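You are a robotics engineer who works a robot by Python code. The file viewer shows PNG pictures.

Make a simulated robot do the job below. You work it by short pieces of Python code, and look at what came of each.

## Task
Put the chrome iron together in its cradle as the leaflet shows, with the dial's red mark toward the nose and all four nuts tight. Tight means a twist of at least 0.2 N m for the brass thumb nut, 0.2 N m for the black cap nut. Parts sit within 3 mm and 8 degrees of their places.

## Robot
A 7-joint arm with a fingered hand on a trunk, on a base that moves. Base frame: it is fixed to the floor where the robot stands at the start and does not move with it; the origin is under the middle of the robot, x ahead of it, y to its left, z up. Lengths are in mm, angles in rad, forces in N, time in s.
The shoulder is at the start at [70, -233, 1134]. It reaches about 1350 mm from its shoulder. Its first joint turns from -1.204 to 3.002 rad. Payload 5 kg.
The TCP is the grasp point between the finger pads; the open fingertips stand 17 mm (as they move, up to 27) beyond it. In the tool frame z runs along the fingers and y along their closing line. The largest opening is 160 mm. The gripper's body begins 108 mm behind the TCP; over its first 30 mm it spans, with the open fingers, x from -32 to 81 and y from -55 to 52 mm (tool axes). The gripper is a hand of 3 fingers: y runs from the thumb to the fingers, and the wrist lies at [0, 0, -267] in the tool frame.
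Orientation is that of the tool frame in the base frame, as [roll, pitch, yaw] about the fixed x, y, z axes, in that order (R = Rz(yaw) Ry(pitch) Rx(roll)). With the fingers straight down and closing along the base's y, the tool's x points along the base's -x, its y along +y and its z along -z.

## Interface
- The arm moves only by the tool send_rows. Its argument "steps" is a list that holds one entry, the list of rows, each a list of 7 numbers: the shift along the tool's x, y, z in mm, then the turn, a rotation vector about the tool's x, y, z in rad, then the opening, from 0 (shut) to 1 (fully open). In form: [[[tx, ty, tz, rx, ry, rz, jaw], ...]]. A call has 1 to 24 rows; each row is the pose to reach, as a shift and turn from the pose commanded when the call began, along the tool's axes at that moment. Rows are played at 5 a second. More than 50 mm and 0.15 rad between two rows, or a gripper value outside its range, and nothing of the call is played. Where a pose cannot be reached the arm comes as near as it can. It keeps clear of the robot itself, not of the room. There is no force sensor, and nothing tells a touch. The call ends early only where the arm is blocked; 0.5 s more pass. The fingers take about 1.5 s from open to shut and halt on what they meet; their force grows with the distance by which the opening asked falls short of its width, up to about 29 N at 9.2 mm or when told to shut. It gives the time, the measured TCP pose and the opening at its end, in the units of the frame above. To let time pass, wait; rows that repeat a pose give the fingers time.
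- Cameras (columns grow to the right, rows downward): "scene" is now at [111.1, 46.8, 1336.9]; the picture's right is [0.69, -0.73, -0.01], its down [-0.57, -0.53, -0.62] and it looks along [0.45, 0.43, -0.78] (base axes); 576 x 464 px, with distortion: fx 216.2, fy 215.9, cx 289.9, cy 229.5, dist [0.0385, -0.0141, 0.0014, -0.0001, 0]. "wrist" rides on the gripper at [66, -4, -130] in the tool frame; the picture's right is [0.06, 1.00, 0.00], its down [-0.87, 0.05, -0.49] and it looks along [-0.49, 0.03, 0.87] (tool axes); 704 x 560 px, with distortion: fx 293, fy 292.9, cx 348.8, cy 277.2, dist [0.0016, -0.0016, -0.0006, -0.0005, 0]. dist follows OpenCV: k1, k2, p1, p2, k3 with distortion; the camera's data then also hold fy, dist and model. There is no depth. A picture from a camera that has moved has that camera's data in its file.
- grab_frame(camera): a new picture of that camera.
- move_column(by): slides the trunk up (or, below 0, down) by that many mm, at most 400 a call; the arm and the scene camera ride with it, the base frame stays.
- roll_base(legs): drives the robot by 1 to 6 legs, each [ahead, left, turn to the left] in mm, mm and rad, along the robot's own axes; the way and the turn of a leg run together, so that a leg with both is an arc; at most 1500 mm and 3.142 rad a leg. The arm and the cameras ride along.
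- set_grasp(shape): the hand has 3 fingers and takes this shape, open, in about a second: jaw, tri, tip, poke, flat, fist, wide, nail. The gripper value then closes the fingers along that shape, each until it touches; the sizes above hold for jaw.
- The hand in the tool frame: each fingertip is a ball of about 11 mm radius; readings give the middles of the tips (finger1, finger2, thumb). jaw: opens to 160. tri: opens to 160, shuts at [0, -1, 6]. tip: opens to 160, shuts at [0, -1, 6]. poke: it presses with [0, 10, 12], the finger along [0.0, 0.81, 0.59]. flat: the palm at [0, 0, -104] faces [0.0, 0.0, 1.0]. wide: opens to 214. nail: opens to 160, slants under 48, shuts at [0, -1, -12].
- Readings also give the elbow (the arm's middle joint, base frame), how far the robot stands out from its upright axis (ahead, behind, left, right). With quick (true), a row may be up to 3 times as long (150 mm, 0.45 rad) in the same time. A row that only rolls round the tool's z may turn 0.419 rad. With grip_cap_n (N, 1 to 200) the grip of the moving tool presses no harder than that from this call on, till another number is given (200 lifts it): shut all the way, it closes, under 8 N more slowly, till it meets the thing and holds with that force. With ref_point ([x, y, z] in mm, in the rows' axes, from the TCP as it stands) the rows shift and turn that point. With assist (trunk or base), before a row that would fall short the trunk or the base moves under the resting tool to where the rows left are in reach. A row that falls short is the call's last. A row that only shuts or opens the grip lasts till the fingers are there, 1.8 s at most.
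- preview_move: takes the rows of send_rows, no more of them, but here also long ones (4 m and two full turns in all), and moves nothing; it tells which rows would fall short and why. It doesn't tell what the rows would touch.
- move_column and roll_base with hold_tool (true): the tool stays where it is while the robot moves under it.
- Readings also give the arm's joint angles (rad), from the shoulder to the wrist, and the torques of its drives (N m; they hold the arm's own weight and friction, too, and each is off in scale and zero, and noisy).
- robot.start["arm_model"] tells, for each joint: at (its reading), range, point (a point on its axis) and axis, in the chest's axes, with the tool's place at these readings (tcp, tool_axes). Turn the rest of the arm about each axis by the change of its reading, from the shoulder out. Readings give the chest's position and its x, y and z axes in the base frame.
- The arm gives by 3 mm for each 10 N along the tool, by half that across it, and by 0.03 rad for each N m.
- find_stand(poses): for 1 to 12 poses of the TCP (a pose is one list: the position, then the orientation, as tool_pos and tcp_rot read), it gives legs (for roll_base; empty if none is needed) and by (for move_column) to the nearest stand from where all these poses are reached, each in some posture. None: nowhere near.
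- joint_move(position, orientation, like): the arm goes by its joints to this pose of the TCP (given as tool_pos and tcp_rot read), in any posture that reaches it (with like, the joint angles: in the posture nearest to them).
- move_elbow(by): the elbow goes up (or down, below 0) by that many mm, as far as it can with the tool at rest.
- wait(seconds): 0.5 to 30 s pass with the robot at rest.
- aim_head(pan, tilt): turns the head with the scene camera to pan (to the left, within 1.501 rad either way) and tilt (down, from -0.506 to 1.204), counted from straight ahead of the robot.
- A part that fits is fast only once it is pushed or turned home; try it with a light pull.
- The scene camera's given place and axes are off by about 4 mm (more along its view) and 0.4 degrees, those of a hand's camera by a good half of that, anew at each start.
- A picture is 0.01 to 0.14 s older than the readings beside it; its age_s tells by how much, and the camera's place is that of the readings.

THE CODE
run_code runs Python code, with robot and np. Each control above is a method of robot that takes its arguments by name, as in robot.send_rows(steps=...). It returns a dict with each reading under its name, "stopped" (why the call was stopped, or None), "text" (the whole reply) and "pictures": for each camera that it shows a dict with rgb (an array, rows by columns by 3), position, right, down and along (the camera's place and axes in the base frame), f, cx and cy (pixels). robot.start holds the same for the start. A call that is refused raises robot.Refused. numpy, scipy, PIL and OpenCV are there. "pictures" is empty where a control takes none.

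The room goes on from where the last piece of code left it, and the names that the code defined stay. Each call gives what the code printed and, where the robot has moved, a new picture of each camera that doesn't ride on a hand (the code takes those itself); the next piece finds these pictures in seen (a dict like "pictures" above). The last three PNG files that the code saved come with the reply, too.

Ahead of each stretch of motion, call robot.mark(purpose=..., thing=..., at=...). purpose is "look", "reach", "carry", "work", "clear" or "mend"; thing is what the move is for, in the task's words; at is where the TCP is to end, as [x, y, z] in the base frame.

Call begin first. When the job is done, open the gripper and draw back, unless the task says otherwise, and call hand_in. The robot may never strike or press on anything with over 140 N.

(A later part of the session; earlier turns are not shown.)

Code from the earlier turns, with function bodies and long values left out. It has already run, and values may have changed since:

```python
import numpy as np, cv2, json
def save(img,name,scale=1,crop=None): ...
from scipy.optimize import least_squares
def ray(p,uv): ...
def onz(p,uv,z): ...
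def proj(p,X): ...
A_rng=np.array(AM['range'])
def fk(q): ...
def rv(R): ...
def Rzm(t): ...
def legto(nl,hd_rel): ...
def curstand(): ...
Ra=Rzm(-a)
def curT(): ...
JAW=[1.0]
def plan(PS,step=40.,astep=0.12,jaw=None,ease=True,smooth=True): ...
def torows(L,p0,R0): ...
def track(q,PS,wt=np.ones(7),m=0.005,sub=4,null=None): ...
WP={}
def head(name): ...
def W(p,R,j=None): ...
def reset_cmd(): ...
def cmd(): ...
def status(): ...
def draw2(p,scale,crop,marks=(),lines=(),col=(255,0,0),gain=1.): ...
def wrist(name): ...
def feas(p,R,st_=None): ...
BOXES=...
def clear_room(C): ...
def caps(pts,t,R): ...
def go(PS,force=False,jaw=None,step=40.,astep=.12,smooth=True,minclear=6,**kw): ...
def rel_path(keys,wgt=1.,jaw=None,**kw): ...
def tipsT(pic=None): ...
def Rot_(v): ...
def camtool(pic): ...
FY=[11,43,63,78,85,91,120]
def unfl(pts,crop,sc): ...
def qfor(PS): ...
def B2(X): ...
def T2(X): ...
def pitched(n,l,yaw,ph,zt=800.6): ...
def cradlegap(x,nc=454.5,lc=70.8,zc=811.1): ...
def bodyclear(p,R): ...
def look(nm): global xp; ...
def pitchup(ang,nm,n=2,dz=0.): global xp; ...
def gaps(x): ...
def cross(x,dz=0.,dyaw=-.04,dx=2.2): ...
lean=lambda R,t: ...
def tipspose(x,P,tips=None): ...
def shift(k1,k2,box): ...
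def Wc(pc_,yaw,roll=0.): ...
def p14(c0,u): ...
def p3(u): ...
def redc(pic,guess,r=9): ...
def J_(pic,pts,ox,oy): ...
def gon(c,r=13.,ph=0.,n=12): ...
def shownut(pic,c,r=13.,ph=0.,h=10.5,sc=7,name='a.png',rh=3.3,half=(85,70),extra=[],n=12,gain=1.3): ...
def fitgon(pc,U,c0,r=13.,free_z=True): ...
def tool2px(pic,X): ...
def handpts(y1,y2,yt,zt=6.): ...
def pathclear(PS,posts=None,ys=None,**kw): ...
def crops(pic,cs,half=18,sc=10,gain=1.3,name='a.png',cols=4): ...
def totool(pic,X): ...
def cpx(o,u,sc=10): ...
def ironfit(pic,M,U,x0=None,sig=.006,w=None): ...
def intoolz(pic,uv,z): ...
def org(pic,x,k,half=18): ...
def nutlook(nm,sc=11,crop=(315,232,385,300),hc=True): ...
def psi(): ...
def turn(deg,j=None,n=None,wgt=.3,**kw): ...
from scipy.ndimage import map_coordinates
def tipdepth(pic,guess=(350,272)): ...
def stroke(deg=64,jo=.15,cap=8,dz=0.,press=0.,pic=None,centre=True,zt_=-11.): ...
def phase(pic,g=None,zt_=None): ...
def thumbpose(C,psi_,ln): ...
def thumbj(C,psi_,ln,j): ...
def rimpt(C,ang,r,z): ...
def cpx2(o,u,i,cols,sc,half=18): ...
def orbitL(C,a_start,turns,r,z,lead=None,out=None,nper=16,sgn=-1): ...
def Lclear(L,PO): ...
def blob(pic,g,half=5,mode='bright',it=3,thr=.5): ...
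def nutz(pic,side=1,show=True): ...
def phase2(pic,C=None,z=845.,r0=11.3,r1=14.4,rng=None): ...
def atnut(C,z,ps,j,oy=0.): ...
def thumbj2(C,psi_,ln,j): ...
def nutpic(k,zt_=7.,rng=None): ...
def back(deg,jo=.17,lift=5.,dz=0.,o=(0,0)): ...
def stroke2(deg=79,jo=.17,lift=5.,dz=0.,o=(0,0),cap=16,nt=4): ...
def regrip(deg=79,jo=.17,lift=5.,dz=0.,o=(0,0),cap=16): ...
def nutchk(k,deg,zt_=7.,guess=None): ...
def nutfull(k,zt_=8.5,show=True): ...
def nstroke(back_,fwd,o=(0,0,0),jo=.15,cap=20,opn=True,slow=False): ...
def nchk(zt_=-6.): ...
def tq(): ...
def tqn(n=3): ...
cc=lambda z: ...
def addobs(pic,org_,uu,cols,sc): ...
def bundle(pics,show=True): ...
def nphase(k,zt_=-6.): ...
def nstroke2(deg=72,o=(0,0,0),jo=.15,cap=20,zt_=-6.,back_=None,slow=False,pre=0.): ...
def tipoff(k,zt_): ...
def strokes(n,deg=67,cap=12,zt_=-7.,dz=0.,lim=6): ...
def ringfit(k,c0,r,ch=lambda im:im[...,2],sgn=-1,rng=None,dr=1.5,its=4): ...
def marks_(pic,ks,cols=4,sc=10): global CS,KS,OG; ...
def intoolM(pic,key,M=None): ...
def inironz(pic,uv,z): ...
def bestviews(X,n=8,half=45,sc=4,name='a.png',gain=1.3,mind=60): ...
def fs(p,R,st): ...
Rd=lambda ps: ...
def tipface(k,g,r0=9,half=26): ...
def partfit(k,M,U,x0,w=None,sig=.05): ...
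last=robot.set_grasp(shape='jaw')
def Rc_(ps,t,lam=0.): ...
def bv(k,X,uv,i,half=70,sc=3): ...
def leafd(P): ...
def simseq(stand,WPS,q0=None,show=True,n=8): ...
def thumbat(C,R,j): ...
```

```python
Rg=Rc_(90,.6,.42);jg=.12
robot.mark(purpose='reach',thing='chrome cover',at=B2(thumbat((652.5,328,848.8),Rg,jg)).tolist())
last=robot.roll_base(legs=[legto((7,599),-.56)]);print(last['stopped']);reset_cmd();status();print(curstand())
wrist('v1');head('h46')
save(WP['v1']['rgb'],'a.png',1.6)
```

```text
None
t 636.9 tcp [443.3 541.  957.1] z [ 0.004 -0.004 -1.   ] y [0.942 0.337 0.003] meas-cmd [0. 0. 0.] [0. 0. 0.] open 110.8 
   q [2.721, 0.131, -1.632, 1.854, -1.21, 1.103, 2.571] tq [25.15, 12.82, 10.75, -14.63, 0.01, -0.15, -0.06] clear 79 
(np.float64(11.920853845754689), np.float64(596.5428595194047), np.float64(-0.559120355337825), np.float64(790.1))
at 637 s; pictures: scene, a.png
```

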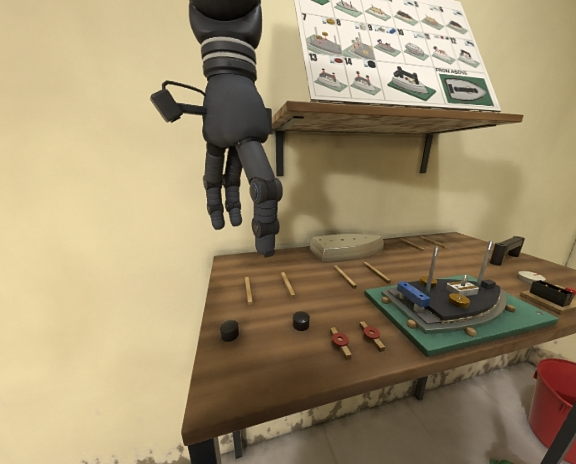

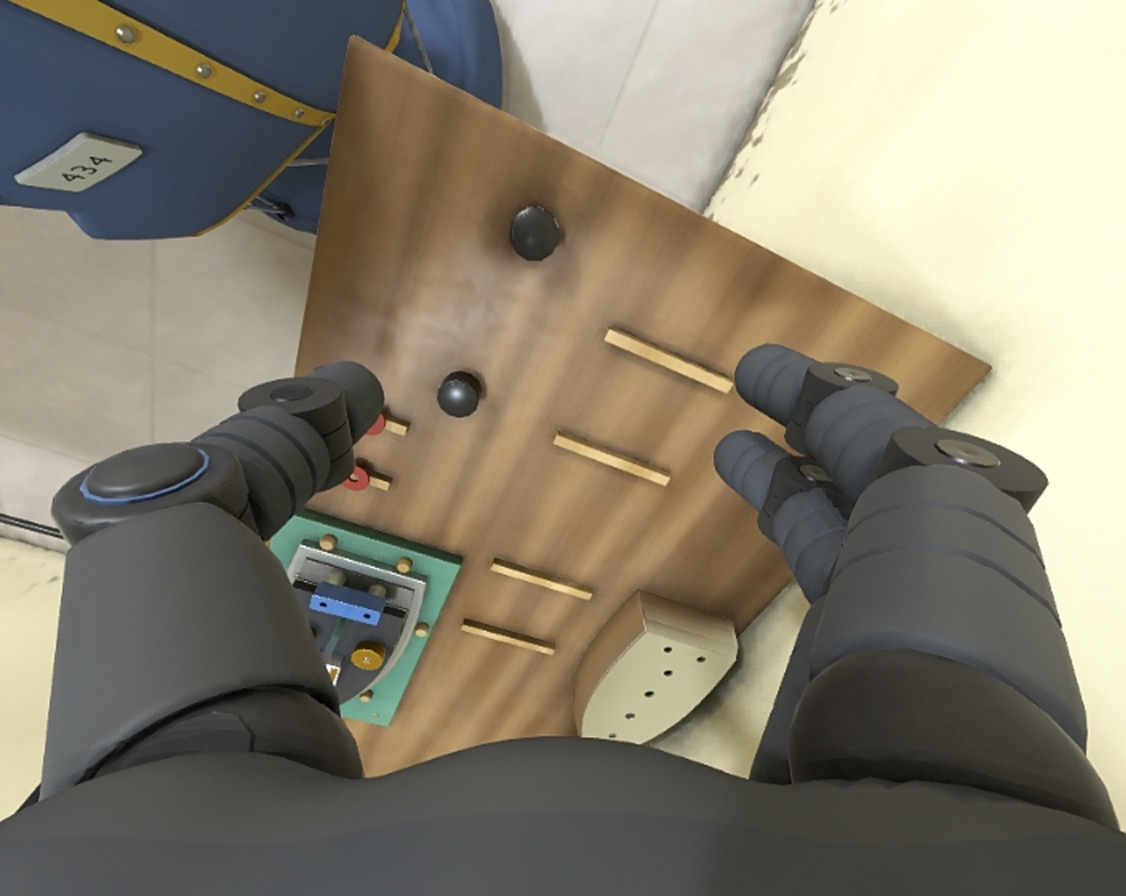

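```python
CH={'pf':(669,323),'pn':(637,323),'rear':(652.5,296),'lamp':(652.5,263),'dial':(652.3,226),'front':(652.5,189.6)}
p=camtool('v1')
save(draw2(p,6,(340,355,480,475),marks=[B2([*v,837.1]) for v in CH.values()]),'a.png')
S=[W((530,440,915),Rc_(60,.4,.4),.35),W(thumbat((625,348,872),Rg,jg),Rg,jg),W(thumbat((650,329,862),Rg,jg),Rg,jg)]
L=pathclear(S)
for p_,R_,j_ in L: 
    H=handpts(11+80*j_,11+80*j_,12+80*j_);X=H[:,:3]@(Ra.T@R_).T+T2(p_);print(T2(p_).round(0),'low %.0f'%(X[:,2]-H[:,3]).min(),'n max %.0f'%(X[:,0]+H[:,3]).max())
```

```text
{}
rows 14 err 0.0 clear min 43 end 43 q end [ 2.81 -0.16 -2.14  1.86 -1.1   0.48  1.34] | every row is in reach
[447. 534. 955.] low 937 n max 532
[456. 521. 951.] low 933 n max 536
[466. 507. 947.] low 927 n max 541
[477. 493. 941.] low 920 n max 548
[490. 479. 935.] low 912 n max 555
[503. 465. 928.] low 903 n max 563
[518. 451. 921.] low 894 n max 572
[534. 437. 913.] low 885 n max 582
[551. 423. 904.] low 874 n max 595
[570. 410. 894.] low 862 n max 610
[590. 396. 883.] low 851 n max 627
[613. 380. 872.] low 840 n max 646
[638. 361. 861.] low 829 n max 669
[653. 350. 855.] low 823 n max 684
at 637 s; pictures: scene, a.png
```

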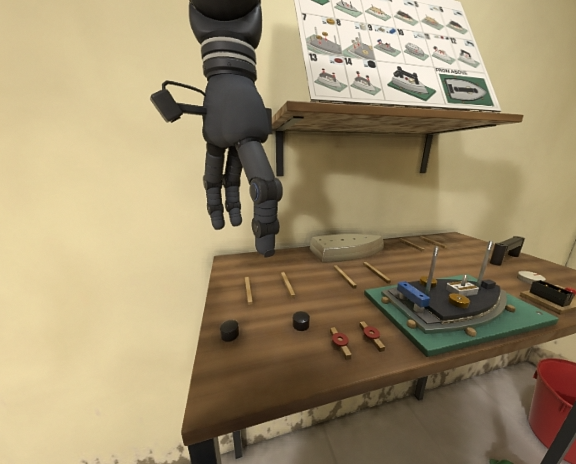

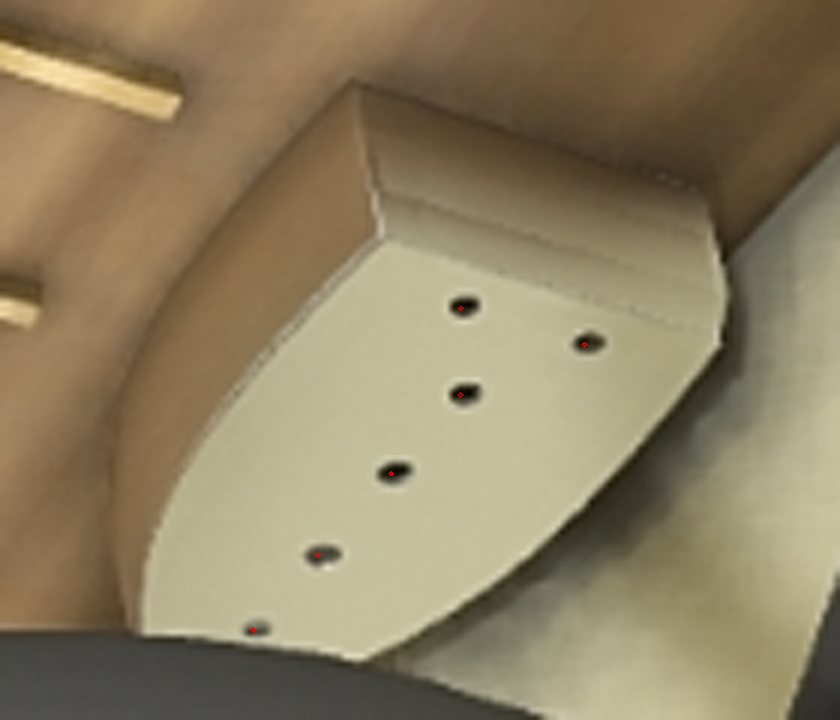

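```python
go(S)
wrist('v2');print(tipsT().round(1))
save(draw2(camtool('v2'),1.8,(0,0,704,560),marks=[B2([*v,837.1]) for v in CH.values()]),'a.png')
```

```text
rows 14 err 0.0 clear min 43 end 43 q end [ 2.81 -0.16 -2.14  1.86 -1.1   0.48  1.34] | every row is in reach
t 640.1 tcp [654.1 349.1 855.2] z [ 0.34  -0.565 -0.752] y [ 0.229  0.825 -0.516] meas-cmd [ 0.3 -0.4 -0.1] [-0.3 -0.8  2. ] open 18.9 
   q [2.735, -0.12, -2.054, 1.847, -1.23, 0.435, 1.304] tq [30.85, 20.69, 6.68, -13.04, -1.22, -1.11, -0.05] clear 43 
[[646.7 362.5 834. ]
 [674.6 362.3 846.8]
 [650.6 327.7 861.6]]
at 640 s; pictures: scene, a.png
```

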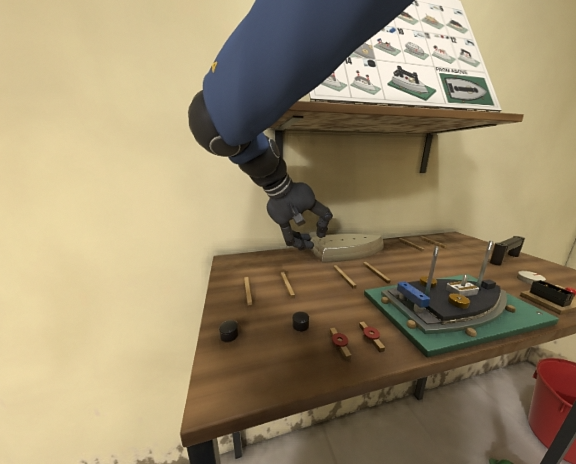

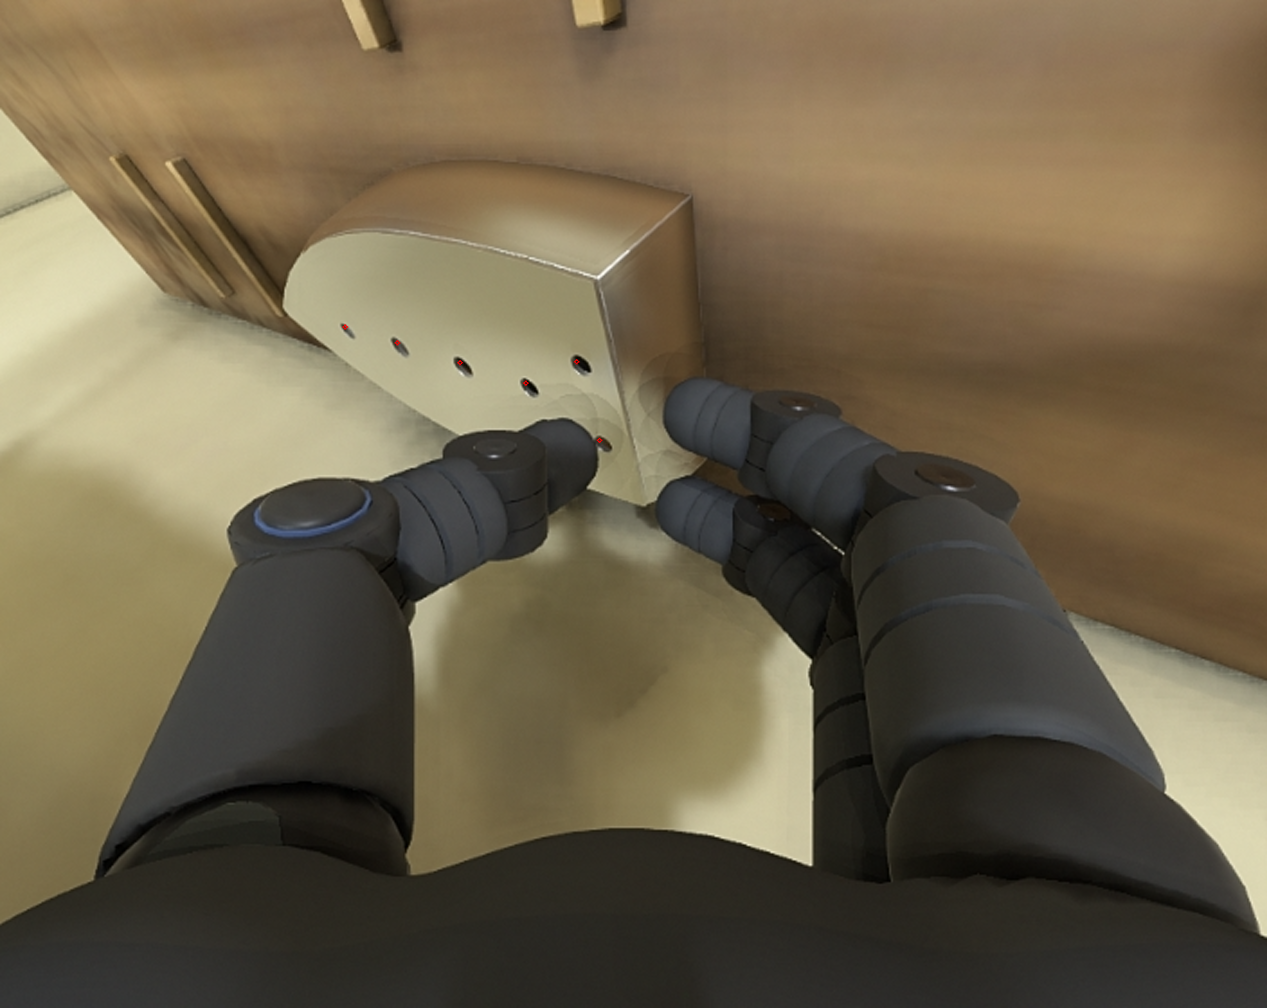

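```python
CM={k:np.array([v[0]-652.5,v[1]-296,0.]) for k,v in CH.items()}
def blob(pic,uv,h=7):
    im=WP[pic]['rgb'].astype(float).mean(2);u=np.array(uv,float)
    for it in range(3):
        x0,y0=np.round(u).astype(int);w=im[y0-h:y0+h+1,x0-h:x0+h+1];bg=np.median(np.r_[w[0],w[-1],w[:,0],w[:,-1]])
        m=np.clip((bg-w)/bg/.3-.3,0,1);yy,xx=np.mgrid[-h:h+1,-h:h+1];u=np.array([x0+(m*xx).sum()/m.sum(),y0+(m*yy).sum()/m.sum()])
    return u
def coverX(x,M): return np.array(M)@Rot_(x[3:]).T+x[:3]
def coverfit(pic,x0,keys,U=None,sig=.002,sz=3.,h=7):
    p=camtool(pic);M=np.array([CM[k] for k in keys])
    if U is None: U=np.array([blob(pic,proj(p,B2(coverX(x0,m))),h) for m in M])
    f=lambda x:np.r_[(proj(p,B2(coverX(x,M)))-U).ravel()/.3,(x[3:5]-x0[3:5])/sig,(x[2]-x0[2])/sz]
    o=least_squares(f,np.array(x0,float));print(pic,o.x.round(3),'res',(proj(p,B2(coverX(o.x,M)))-U).round(1).tolist());return o.x
xc=coverfit('v2',np.array([652.5,296,837,0,0,0]),['pn','rear','lamp','dial','front'])
x1=coverfit('v1',np.array([652.5,296,837,0,0,0]),['pf','pn','rear','lamp','dial','front'],h=4)
```

```text
v2 [651.995 299.175 838.609   0.     -0.      0.009] res [[0.1, 0.2], [-0.0, -0.4], [-0.0, 0.0], [0.0, -0.0], [-0.0, 0.1]]
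v1 [646.089 305.797 845.013  -0.003   0.      0.011] res [[0.4, -0.2], [-0.2, -0.1], [-0.2, 0.1], [-0.1, 0.7], [-0.3, 1.1], [0.4, -1.8]]
at 640 s; pictures: none, as the robot has not moved
```

```python
robot.mark(purpose='work',thing='chrome cover',at=(curT()[0]+B2([-22,257,-14])).tolist())
rel_path([((.8,0,-6),),((1.5,0,-11),),((1.6,0,-13.8),)],wgt=.3)
print(tipsT().round(1),last['fingertips']);wrist('v3')
save(draw2(camtool('v3'),3,(130,70,480,320)),'a.png')
```

```text
t 641.0 tcp [654.2 349.7 842.7] z [ 0.338 -0.564 -0.753] y [ 0.229  0.826 -0.515] meas-cmd [-1.1  0.2  1.2] [1.6 0.3 0.8] open 19.5 
   q [2.717, -0.126, -2.054, 1.855, -1.229, 0.419, 1.321] tq [30.0, 20.22, 6.22, -11.29, -1.18, -0.37, 0.02] clear 44 
[[646.8 363.2 821.6]
 [674.7 362.9 834.3]
 [650.2 328.6 849.4]] [[15.4, 20.3, 5.8], [-15.3, 19.9, 5.8], [1.0, -21.8, 5.5]]
at 641 s; pictures: scene, a.png
```

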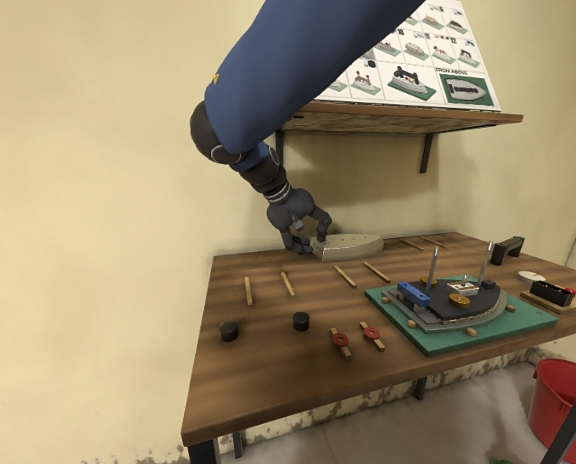

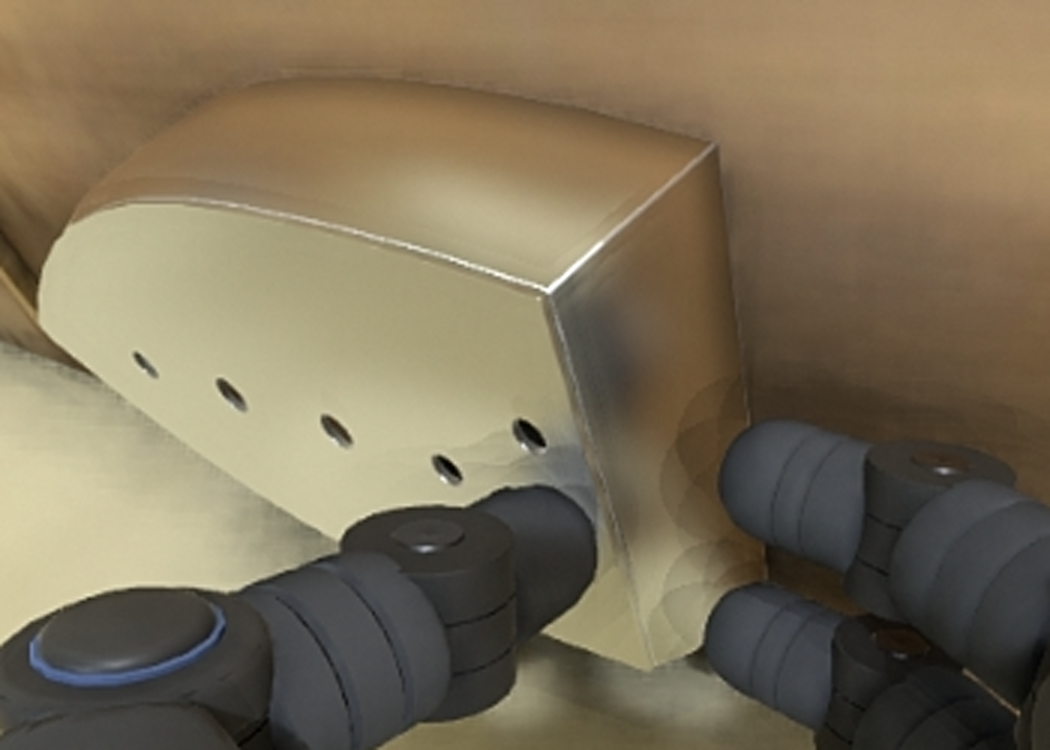

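```python
pts=[(0,0),(-1.2,4),(-4.5,14),(-8.5,27),(-12.5,41),(-16,56),(-19,71),(-20.6,84),(-21,91)]
rel_path([((x,y,-.4),) for x,y in pts[1:]],wgt=.3)
print(tipsT().round(1),last['fingertips']);wrist('v4')
save(draw2(camtool('v4'),2,(60,0,560,340)),'a.png')
```

```text
t 643.0 tcp [633.4 441.8 840.5] z [ 0.338 -0.564 -0.753] y [ 0.229  0.826 -0.515] meas-cmd [-0.9  1.2 -0.6] [1.5 0.2 0.7] open 19.3 
   q [2.756, -0.218, -1.944, 1.834, -1.271, 0.497, 1.405] tq [28.07, 27.1, 6.47, -12.35, -1.65, -0.83, 0.02] clear 63 
[[626.  455.3 819.4]
 [653.9 455.  832.1]
 [630.7 421.9 848. ]] [[15.4, 20.3, 5.8], [-15.3, 19.9, 5.8], [-0.6, -20.9, 4.6]]
at 643 s; pictures: scene, a.png
```

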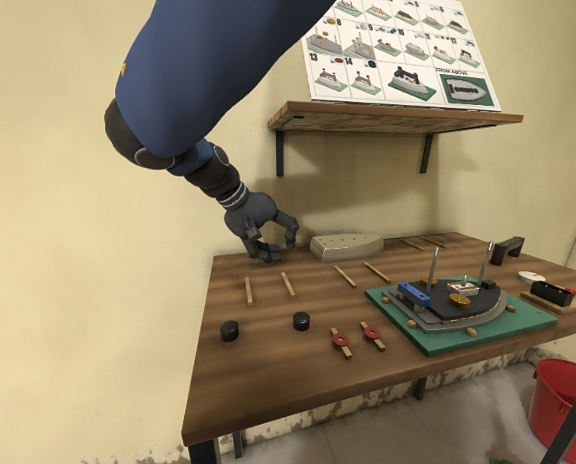

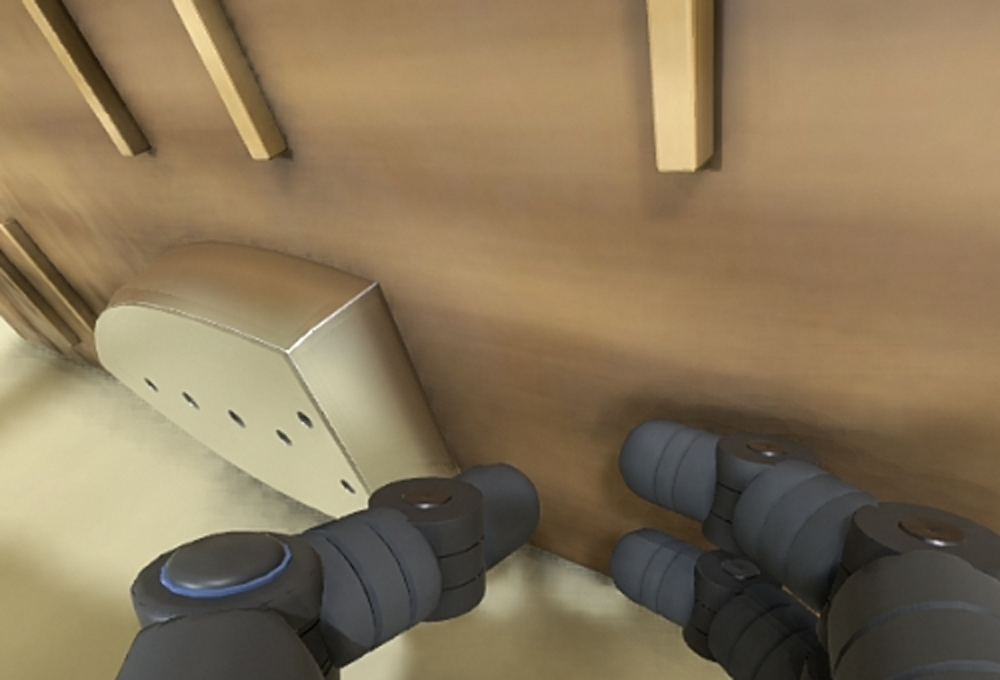

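```python
x3=coverfit('v3',xc,['pn','rear','lamp','dial','front'],sz=.3)
p=camtool('v4')
U=[blob('v4',(60+u/2,v/2),4) for u,v in [(348,487),(305,420),(284,438),(236,418),(191,401),(152,385)]]
x4=coverfit('v4',xc,['pf','pn','rear','lamp','dial','front'],U=np.array(U),sz=.5)
```

```text
v3 [651.19  299.031 838.562   0.001  -0.      0.005] res [[0.0, 0.1], [0.0, -0.2], [0.0, 0.1], [0.0, -0.0], [-0.1, 0.1]]
v4 [650.616 298.977 838.23    0.001  -0.      0.005] res [[0.2, 0.1], [-0.1, 0.1], [-0.2, -0.2], [0.1, -0.0], [0.1, 0.1], [-0.2, -0.0]]
at 643 s; pictures: none, as the robot has not moved
```

```python
for k in ['v1','v2','v3','v4']: print(k,WP[k]['tips'].tolist(),T2(WP[k]['tp']).round(1))
print(FY)
save(np.hstack([draw2(WP['v2'],9,(270,205,360,295),gain=1.5),draw2(WP['v3'],9,(270,205,360,295),gain=1.5)]),'a.png')
save(draw2(WP['v2'],8,(180,165,350,260),gain=1.),'b.png')
print(robot.start['text'][:3000])
```

```text
v1 [[16.2, 66.1, 7.1], [-15.6, 66.6, 6.2], [-0.2, -67.2, 5.4]] [443.3 541.  957.1]
v2 [[15.4, 20.3, 5.8], [-15.3, 19.9, 5.8], [0.6, -21.8, 6.1]] [654.1 349.1 855.2]
v3 [[15.4, 20.3, 5.8], [-15.3, 19.9, 5.8], [1.0, -21.8, 5.5]] [654.2 349.7 842.7]
v4 [[15.4, 20.3, 5.8], [-15.3, 19.9, 5.8], [-0.6, -20.9, 4.6]] [633.4 441.8 840.5]
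[11, 43, 63, 78, 85, 91, 120]
clock: 0.0
tool_pos: [788.0, -385.5, 1173.1]
tcp_rot: [3.138, 0.004, -3.141]
opening: 159.9
shape: jaw
fingertips: [[14.6, 90.4, 6.5], [-14.8, 90.2, 6.4], [0.2, -92.0, 4.7]]
joint angles: [-0.595, 2.56, 0.719, 1.499, -1.463, 0.77, 0.611]
joint torques: [44.34, 17.82, 15.9, -10.28, -0.05, 0.04, -0.12]
elbow: [364.9, -517.0, 1520.3]
trunk travel left (down, up): [-524.0, 416.0]
robot x, y, heading: [0.5, 2.6, 0.001]
stands out: [849.0, 280.0, 280.0, 629.0]
chest position: [3.8, -5.1, 1133.5]
chest axes: [[1.0, 0.0, -0.0041], [0.0, 1.0, 0.0042], [0.0041, -0.0042, 1.0]]
head pan, tilt: [0.756, 0.901]
at 643 s; pictures: a.png, b.png
```

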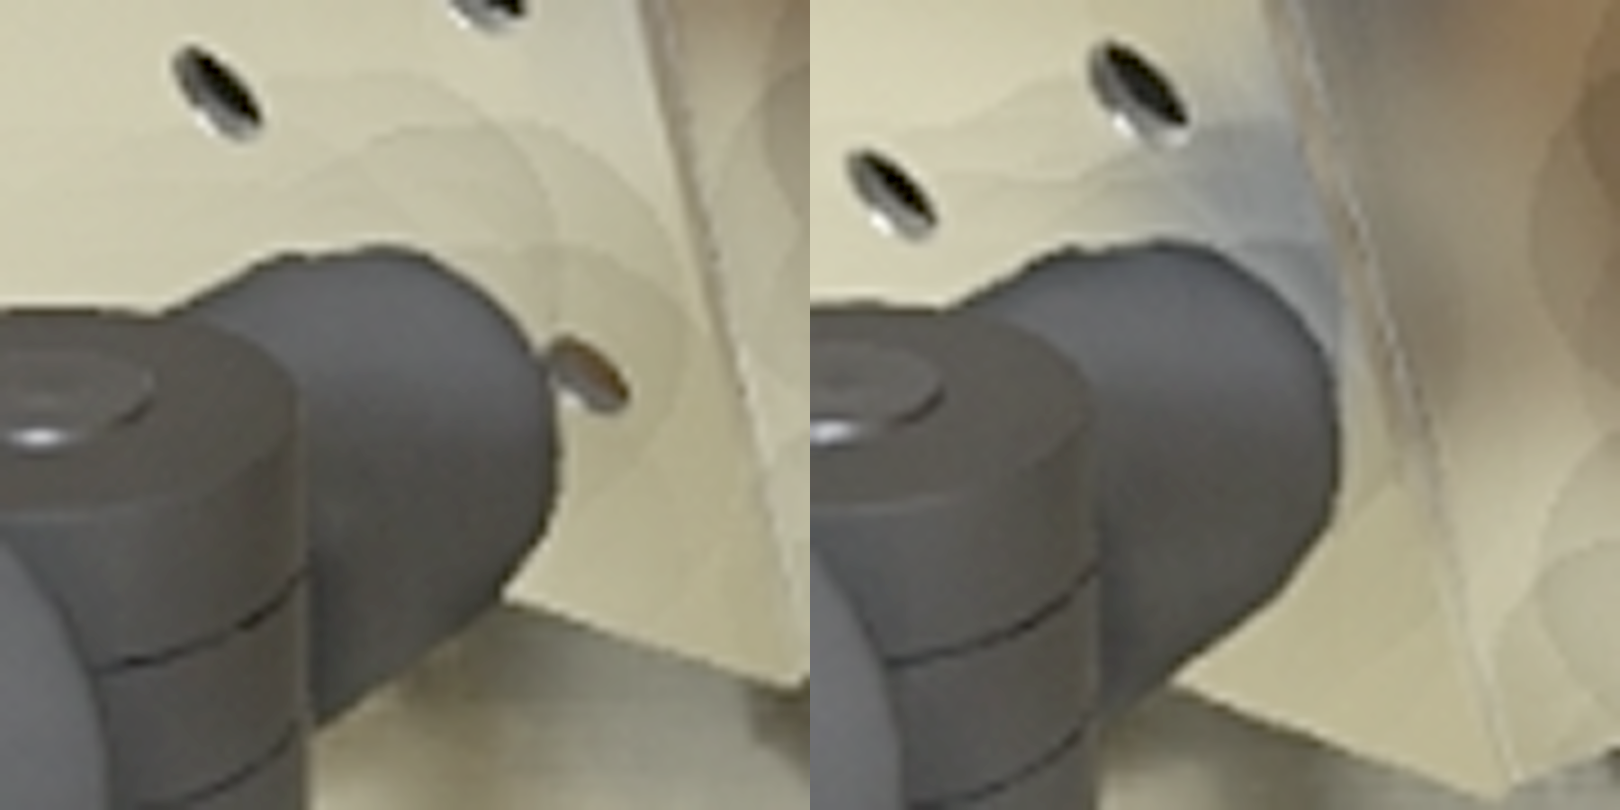

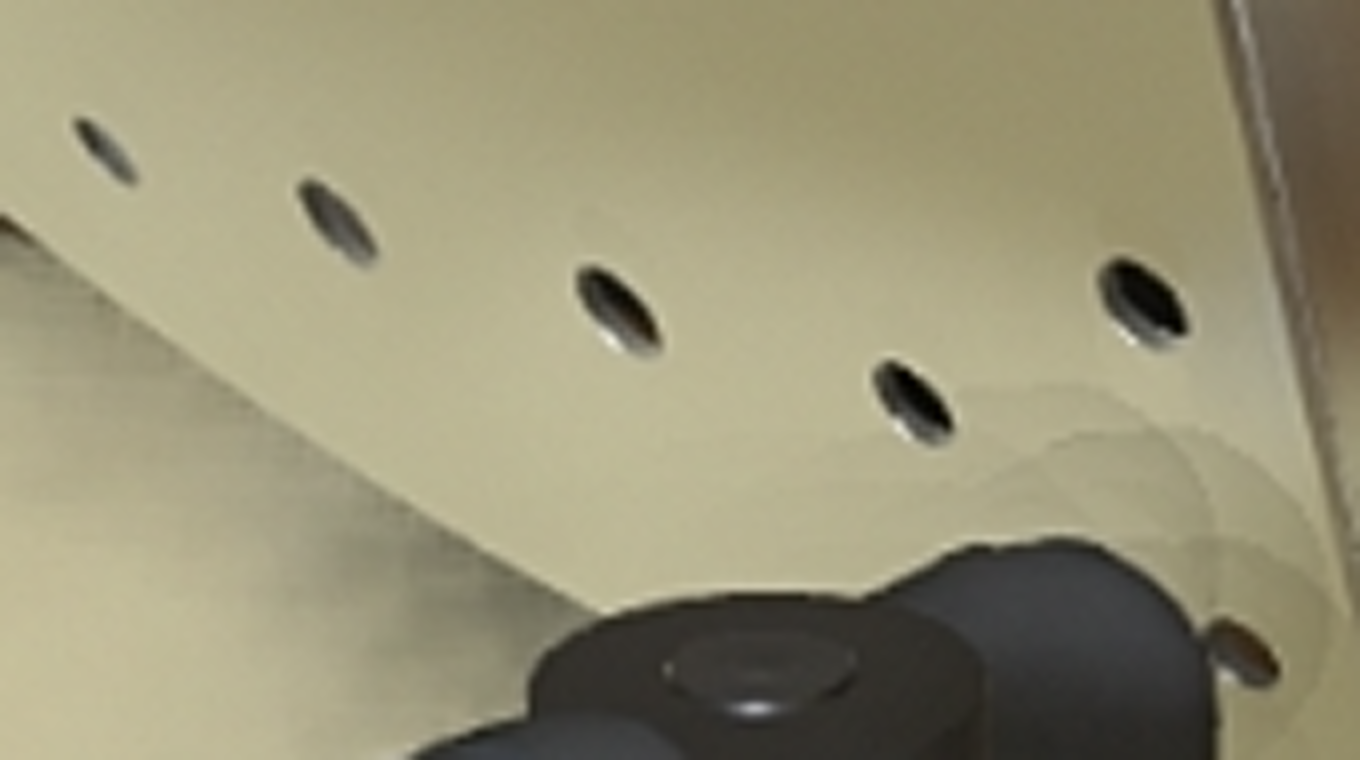

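```python
hp=coverX(x3,CM['pn']);print(hp)
jg=.1
robot.mark(purpose='mend',thing='chrome cover',at=B2(thumbat(hp+[0,0,11.8],Rg,jg)).tolist())
go([W(thumbat((633,370,856),Rg,jg),Rg,jg),W(thumbat(hp+[0,0,11.8+3.5],Rg,jg),Rg,jg)],step=30)
wrist('v5');print(tipsT().round(1),last['fingertips'])
x5=coverfit('v5',x3,['lamp','dial','front','rear'],sz=.3)
print(coverX(x5,CM['pn']))
save(draw2(camtool('v5'),4,(150,110,450,330),marks=[B2(coverX(x5,m)) for m in CM.values()]),'a.png')
```

```text
[635.543 325.946 838.594]
rows 5 err 0.0 clear min 45 end 45 q end [ 2.73 -0.1  -2.04  1.89 -1.24  0.42  1.33] | every row is in reach
t 644.6 tcp [638.7 344.6 847.6] z [ 0.338 -0.562 -0.755] y [ 0.229  0.827 -0.514] meas-cmd [-0.4  0.2 -0.3] [ 2.5 -0.8  2.1] open 16.1 
   q [2.726, -0.096, -2.037, 1.89, -1.244, 0.419, 1.325] tq [31.18, 19.48, 7.02, -12.76, -1.35, -1.0, -0.11] clear 44 
[[632.  356.8 826.8]
 [658.6 356.2 839.8]
 [636.1 325.8 854.4]] [[14.6, 19.2, 6.6], [-15.0, 18.1, 6.1], [-0.4, -19.6, 4.6]]
v5 [650.365 298.346 838.321   0.001  -0.      0.031] res [[-1.1, -1.5], [-0.3, -0.3], [0.4, 0.7], [0.8, 1.2]]
[634.025 324.847 838.353]
at 645 s; pictures: scene, a.png
```

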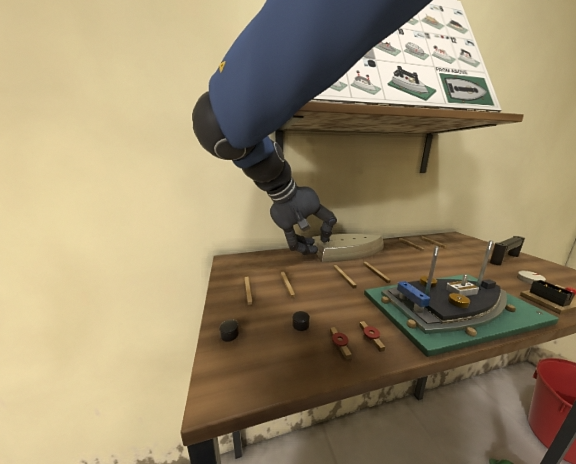

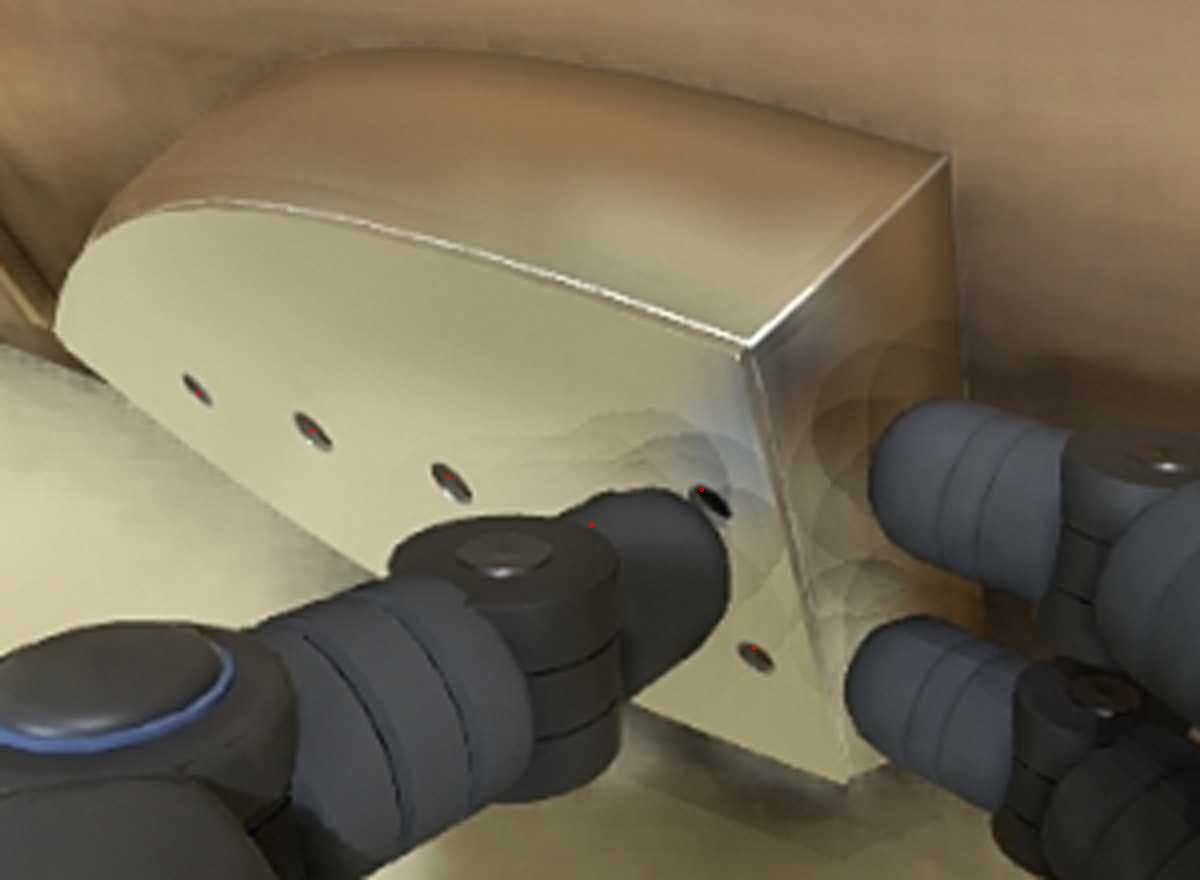

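```python
x5=coverfit('v5',x3,['lamp','dial','front','pf'],sz=.3)
hp=coverX(x5,CM['pn']);print(hp,proj(camtool('v5'),B2(hp)),(150+712/4-.375,110+503/4-.375))
# thumb ball centre from its outline
im=WP['v5']['rgb'].astype(float).mean(2);c0=tool2px('v5',[0,-19.8,5.2]);print(c0)
pts=[]
for t in np.radians(np.r_[np.arange(-100,-62,5),np.arange(-25,40,5)]):
    rr=np.arange(12,25,.05);v=map_coordinates(im,[c0[1]+rr*np.sin(t),c0[0]+rr*np.cos(t)],order=3);i=np.gradient(v).argmax();pts.append(c0+rr[i]*np.array([np.cos(t),np.sin(t)]))
pts=np.array(pts);pc=camtool('v5');D=np.array([np.array(ray(pc,u)).reshape(3) for u in pts]);D/=np.linalg.norm(D,axis=1)[:,None]
def f(x):
    C=WP['v5']['tp']+WP['v5']['tR']@np.array([x[0],x[1],5.2])-pc['position'];return np.linalg.norm(np.cross(D,C),axis=1)-x[2]
o=least_squares(f,[0,-20,11.8]);print(o.x,o.fun.round(2));print(T2(WP['v5']['tp']+WP['v5']['tR']@np.array([o.x[0],o.x[1],5.2])))
```

```text
v5 [652.235 298.636 838.398   0.001  -0.      0.007] res [[-0.2, -0.2], [0.0, 0.0], [0.0, 0.1], [0.1, 0.2]]
[636.551 325.53  838.434] [326.853 235.804] (327.625, 235.375)
[309.095 253.648]
[ -0.03  -19.141  11.379] [-0.25 -0.16 -0.06 -0.    0.14  0.25  0.24  0.1  -0.1  -0.13 -0.01 -0.21 -0.08 -0.06 -0.07  0.08  0.11  0.17  0.11 -0.02 -0.05]
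[636.082 325.873 853.518]
at 645 s; pictures: none, as the robot has not moved
```

```python
robot.mark(purpose='work',thing='chrome cover',at=(curT()[0]+B2([-7,112,-10])).tolist())
K=[(.8,0,-4.3),(1.1,1.5,-9.8),(1.1,2,-10),(.5,9,-10.5),(-1,27,-10.5),(-2.6,50,-10.5),(-4.3,74,-10.5),(-6,98,-10.5),(-7,112,-10.5)]
rel_path([(k,) for k in K],wgt=.3)
print(tipsT().round(1),last['fingertips']);wrist('v6')
save(draw2(camtool('v6'),2,(60,0,560,340)),'a.png')
```

```text
t 646.7 tcp [631.9 454.6 841. ] z [ 0.34  -0.572 -0.747] y [ 0.232  0.82  -0.523] meas-cmd [-0.2 -1.8  3.5] [-9.2 -3.7  0.8] open 15.8 
   q [2.759, -0.237, -1.925, 1.826, -1.29, 0.506, 1.41] tq [20.48, 23.57, 8.38, -9.63, 1.0, 0.42, 0.18] clear 63 
[[625.3 466.5 820. ]
 [651.8 466.  833.2]
 [629.  436.2 848.1]] [[14.6, 19.2, 6.6], [-15.0, 18.1, 6.1], [-0.2, -19.5, 4.2]]
at 647 s; pictures: scene, a.png
```

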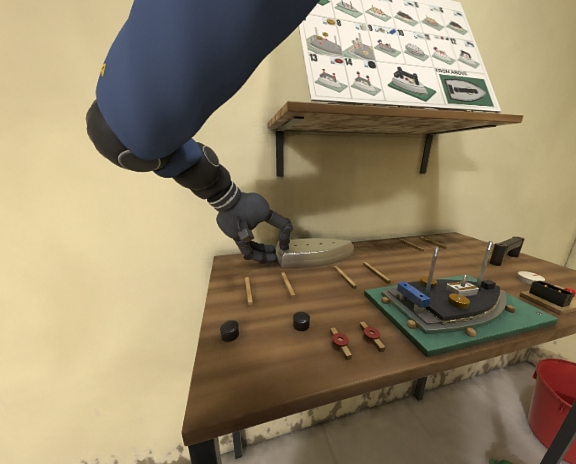

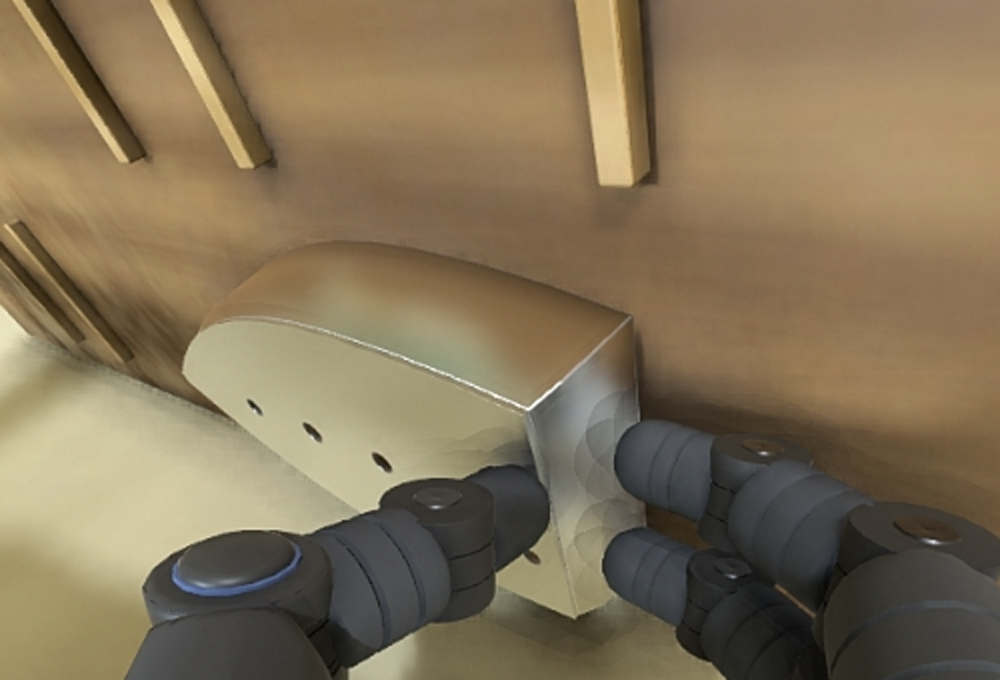

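```python
U=[blob('v6',(60+u/2,v/2),5) for u,v in [(381,462),(312,432),(254,407)]]
x6=coverfit('v6',x5+[-5,100,0,0,0,0],['lamp','dial','front'],U=np.array(U),sz=.3)
print(coverX(x6,CM['pn']),coverX(x6,CM['pf']),proj(camtool('v6'),B2(coverX(x6,CM['pf']))),(60+532/2,558/2))
print(coverX(x6,[[-48.4,47,-36.3],[48.4,47,-36.3]]),onz(camtool('v6'),(60+632/2,316/2),802.3).round(1) if 0 else T2(onz(camtool('v6'),(60+632/2,316/2),802.1)))
print('stick',T2(onz(camtool('v6'),(60+620/2,186/2),809)))
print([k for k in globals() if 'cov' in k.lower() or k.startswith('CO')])
```

```text
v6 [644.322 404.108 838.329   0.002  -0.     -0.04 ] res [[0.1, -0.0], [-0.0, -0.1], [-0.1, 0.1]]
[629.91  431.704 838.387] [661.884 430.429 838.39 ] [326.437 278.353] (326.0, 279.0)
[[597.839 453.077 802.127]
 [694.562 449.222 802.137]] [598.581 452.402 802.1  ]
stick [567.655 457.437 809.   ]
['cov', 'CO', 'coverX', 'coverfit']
at 647 s; pictures: none, as the robot has not moved
```

```python
def rows_of(keys,jaw=None):
    pc,Rc=cmd();rows=[]
    for k in keys:
        d=np.array(k[0],float);rot=np.zeros(3) if len(k)<2 or k[1] is None else np.array(k[1],float)
        arm=np.zeros(3) if len(k)<3 or k[2] is None else curT()[0]-B2(k[2]);Rr=cv2.Rodrigues(B2(rot))[0]
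        j=k[3] if len(k)>3 else (JAW[0] if jaw is None else jaw)
        rows.append(list(map(float,np.r_[Rc.T@(B2(d)+Rr@arm-arm),Rc.T@B2(rot),j])))
    return rows
K=[(-1.5,12,0),(-4.5,38,0),(-8,68,0),(-11,98,0),(-13,128,0),(-13.5,153,0)]
print(robot.preview_move(steps=[rows_of([(k,) for k in K])])['text'][:600])
p0,R0=curT();print(qfor([(p0+B2(K[-1]),R0)])[-1].round(2))
```

```text
would fall short: row 2, 3, 4, 5, 6 (row 2: the arm would meet the robot's body; short by 26.0 mm and 0.0 rad; the last pose is in reach with the trunk moved by 700.0 mm; with assist the robot looks for a place from which the rows are in reach)
fingertips at the last pose, as now bent (base frame): [[349.0, 799.0, 817.0], [374.0, 808.0, 830.0], [364.0, 772.0, 844.0]]
[ 2.75 -0.4  -1.72  1.66 -1.46  0.57  1.43]
at 647 s; pictures: scene
```

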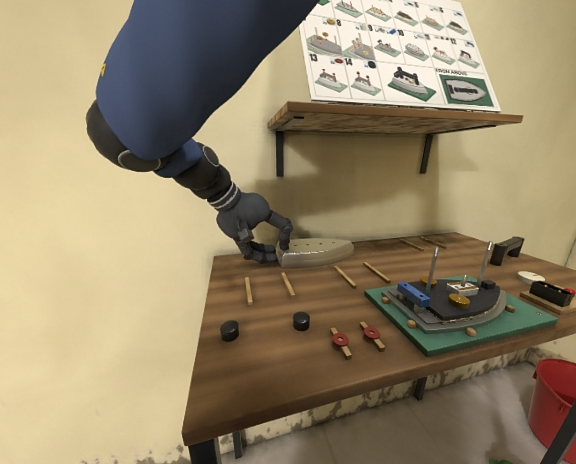

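```python
st=curstand();print(st)
th=tipsT()[2]
def prev(PS):
    L=plan(PS);p0,R0=curT();idx=np.unique(np.linspace(0,len(L)-1,min(24,len(L))).round().astype(int))
    return len(idx),robot.preview_move(steps=[torows([L[i] for i in idx],p0,R0)])['text'].split('\n')[0][:170]
for d in (0,25,80,153):
    print(d,feas(thumbat(th+[0,d,0],Rg,jg),Rg))
for t,lam in [(.45,.42),(.3,.42),(.6,.2),(.6,0),(.45,.1),(.3,.1)]:
    R_=Rc_(90,t,lam);pp=thumbat(th+[-13,153,0],R_,jg);print(t,lam,feas(pp,R_),prev([W(pp,R_)]))
Rq=Rc_(0,.2,.02);print(feas((629,510,824),Rq),prev([W((629,510,824),Rq)]))
for s2 in [(12,750,-.56,790),(12,700,-.56,790),(12,597,-.3,790),(12,660,-.45,790),(12,680,-.4,790)]:
    print(s2,feas(thumbat(th+[-13,153,0],Rg,jg),Rg,s2),'|',feas((629,510,824),Rq,s2),'|',feas((384,210,841),Rq,s2),'|',feas((384,210,960),Rq,s2))
```

```text
(np.float64(11.027747321269832), np.float64(597.8476049872728), np.float64(-0.5599245890395452), np.float64(788.8))
0 n5 best 0.13 q[ 2.77 -0.23 -1.95  1.83 -1.25  0.52  1.41] room 128 self 13
25 n6 best 0.10 q[ 2.76 -0.26 -1.91  1.8  -1.3   0.52  1.41] room 139 self 10
80 n5 best -0.02 q[ 2.75 -0.32 -1.84  1.73 -1.37  0.55  1.41] room 141 self -2
153 none
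0.45 0.42 n6 best 0.05 q[ 2.71 -0.31 -1.7   1.71 -1.36  0.56  1.47] room 163 self 5 (5, "would fall short: row 2, 3, 4, 5 (row 2: the arm would meet the robot's body; short by 27.0 mm and 0.035 rad; the last pose is in reach with the trunk moved by 650.0 mm; ")
0.3 0.42 n9 best 0.19 q[ 2.69 -0.21 -1.71  1.77 -1.22  0.55  1.52] room 161 self 26 (5, 'every row is in reach')
0.6 0.2 none (5, "would fall short: row 1, 2, 3, 4, 5 (row 1: the arm would meet the robot's body; short by 10.0 mm and 0.017 rad; the last pose is in reach with the trunk moved by 750.0 m")
0.6 0 none (5, "would fall short: row 1, 2, 3, 4, 5 (row 1: the arm would meet the robot's body; short by 8.0 mm and 0.017 rad; no clear posture reaches the last pose from here; it does ")
0.45 0.1 none (5, "would fall short: row 2, 3, 4, 5 (row 2: the arm would meet the robot's body; short by 39.0 mm and 0.087 rad; the last pose is in reach with the trunk moved by 750.0 mm; ")
0.3 0.1 n15 best 0.10 q[ 2.69 -0.3  -1.81  1.55 -1.3   0.9   1.2 ] room 92 self 10 (5, "would fall short: row 2, 3, 4, 5 (row 2: the arm would meet the robot's body; short by 8.0 mm and 0.017 rad; the last pose is in reach with the trunk moved by 250.0 mm; w")
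n14 best 0.24 q[ 2.61 -0.16 -1.93  1.63 -1.19  0.91  2.72] room 41 self 48 (14, "would fall short: row 3, 4, 5, 6, 7, 8, 9, 10, 11, 12, 13, 14 (row 3: the arm would meet the robot's body; short by 2.0 mm and 0.052 rad; another posture of the arm reach")
(12, 750, -0.56, 790) n5 best 0.13 q[ 2.79 -0.22 -1.95  1.86 -1.23  0.53  1.44] room 154 self 13 | n20 best 0.34 q[ 2.63 -0.01 -2.12  1.71 -1.11  0.87  2.59] room 59 self 73 | n3 best 0.10 q[ 2.87  0.53 -2.43  2.08 -1.22  0.72  2.2 ] room 105 self 150 | none
(12, 700, -0.56, 790) n5 best 0.05 q[ 2.77 -0.27 -1.86  1.8  -1.33  0.54  1.44] room 154 self 5 | n18 best 0.34 q[ 2.62 -0.06 -2.05  1.69 -1.13  0.88  2.64] room 59 self 68 | n3 best 0.13 q[ 2.84  0.53 -2.31  2.13 -1.25  0.74  2.3 ] room 105 self 148 | n1 best 0.00 q[ 2.91  0.48 -2.28  1.93 -1.46  0.89  2.04] room 125 self 144
(12, 597, -0.3, 790) n5 best 0.01 q[ 2.73 -0.27 -1.92  1.77 -1.45  0.63  1.52] room 154 self 11 | n9 best 0.17 q[ 2.6   0.04 -2.05  1.77 -1.22  0.87  2.83] room 24 self 79 | none | none
(12, 660, -0.45, 790) n5 best 0.03 q[ 2.71 -0.26 -1.85  1.79 -1.43  0.55  1.47] room 154 self 15 | n14 best 0.28 q[ 2.62 -0.01 -2.06  1.74 -1.16  0.87  2.72] room 45 self 73 | n1 best 0.07 q[ 2.89  0.59 -2.3   2.21 -1.3   0.77  2.41] room 105 self 158 | none
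(12, 680, -0.4, 790) n4 best 0.09 q[ 2.74 -0.21 -1.92  1.85 -1.38  0.56  1.49] room 154 self 22 | n14 best 0.28 q[ 2.63  0.05 -2.11  1.77 -1.15  0.86  2.72] room 46 self 81 | n1 best 0.04 q[ 2.87  0.68 -2.28  2.21 -1.43  0.74  2.36] room 105 self 169 | none
at 647 s; pictures: scene
```

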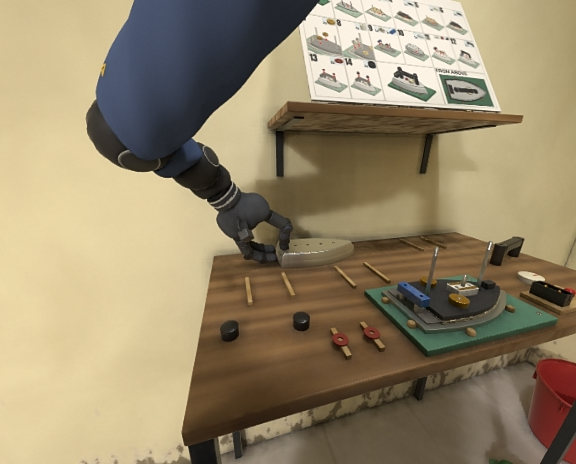

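```python
Hs=handpts(19,19,19.6)
for yaw,t,lam in [(.3,.6,.42),(.45,.6,.42),(.6,.6,.42),(.3,.5,.42),(.4,.55,.42),(.2,.45,.45),(.3,.55,.55),(0,.5,.65),(0,.6,.75)]:
    R_=Rot_([0,0,yaw])@Rc_(90,t,lam);pp=thumbat(th+[-13,153,0],R_,jg);X=Hs[:,:3]@R_.T+pp
    print(yaw,t,lam,feas(pp,R_),prev([W(pp,R_)])[1][:75],'f1',(X[0]-th-[-13,153,0]).round(0),'knuckle',X[5].round(0))
```

```text
0.3 0.6 0.42 n5 best 0.04 q[ 2.66 -0.28 -1.63  1.8  -1.42  0.38  1.31] room 175 self 15 would fall short: row 2, 3, 4, 5 (row 2: the arm would meet the robot's bod f1 [-14.  29. -27.] knuckle [592. 643. 827.]
0.45 0.6 0.42 n5 best 0.18 q[ 2.7  -0.23 -1.65  1.89 -1.29  0.33  1.26] room 187 self 21 every row is in reach f1 [-18.  27. -27.] knuckle [584. 639. 827.]
0.6 0.6 0.42 n5 best 0.24 q[ 2.7  -0.16 -1.66  1.96 -1.2   0.27  1.18] room 185 self 33 every row is in reach f1 [-22.  24. -27.] knuckle [577. 634. 827.]
0.3 0.5 0.42 n6 best 0.17 q[ 2.72 -0.23 -1.69  1.84 -1.24  0.44  1.34] room 185 self 18 every row is in reach f1 [-16.  31. -24.] knuckle [589. 644. 832.]
0.4 0.55 0.42 n5 best 0.18 q[ 2.72 -0.22 -1.67  1.87 -1.24  0.38  1.28] room 187 self 20 every row is in reach f1 [-18.  28. -25.] knuckle [585. 641. 830.]
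0.2 0.45 0.45 n6 best 0.17 q[ 2.71 -0.23 -1.69  1.82 -1.25  0.45  1.41] room 180 self 19 every row is in reach f1 [-13.  33. -22.] knuckle [594. 646. 835.]
0.3 0.55 0.55 n5 best 0.14 q[ 2.74 -0.23 -1.68  1.91 -1.24  0.31  1.47] room 189 self 14 every row is in reach f1 [-11.  31. -26.] knuckle [593. 644. 829.]
0 0.5 0.65 n4 best 0.03 q[ 2.71 -0.31 -1.65  1.81 -1.41  0.34  1.68] room 192 self 3 would fall short: row 2, 3, 4, 5 (row 2: the arm would meet the robot's bod f1 [ -0.  34. -24.] knuckle [610. 649. 831.]
0 0.6 0.75 n2 best -0.30 q[ 2.83 -0.39 -1.72  1.82 -1.37  0.35  1.78] room 189 self -30 would fall short: row 2, 3, 4, 5 (row 2: the arm would meet the robot's bod f1 [  4.  32. -27.] knuckle [616. 648. 826.]
at 647 s; pictures: scene
```

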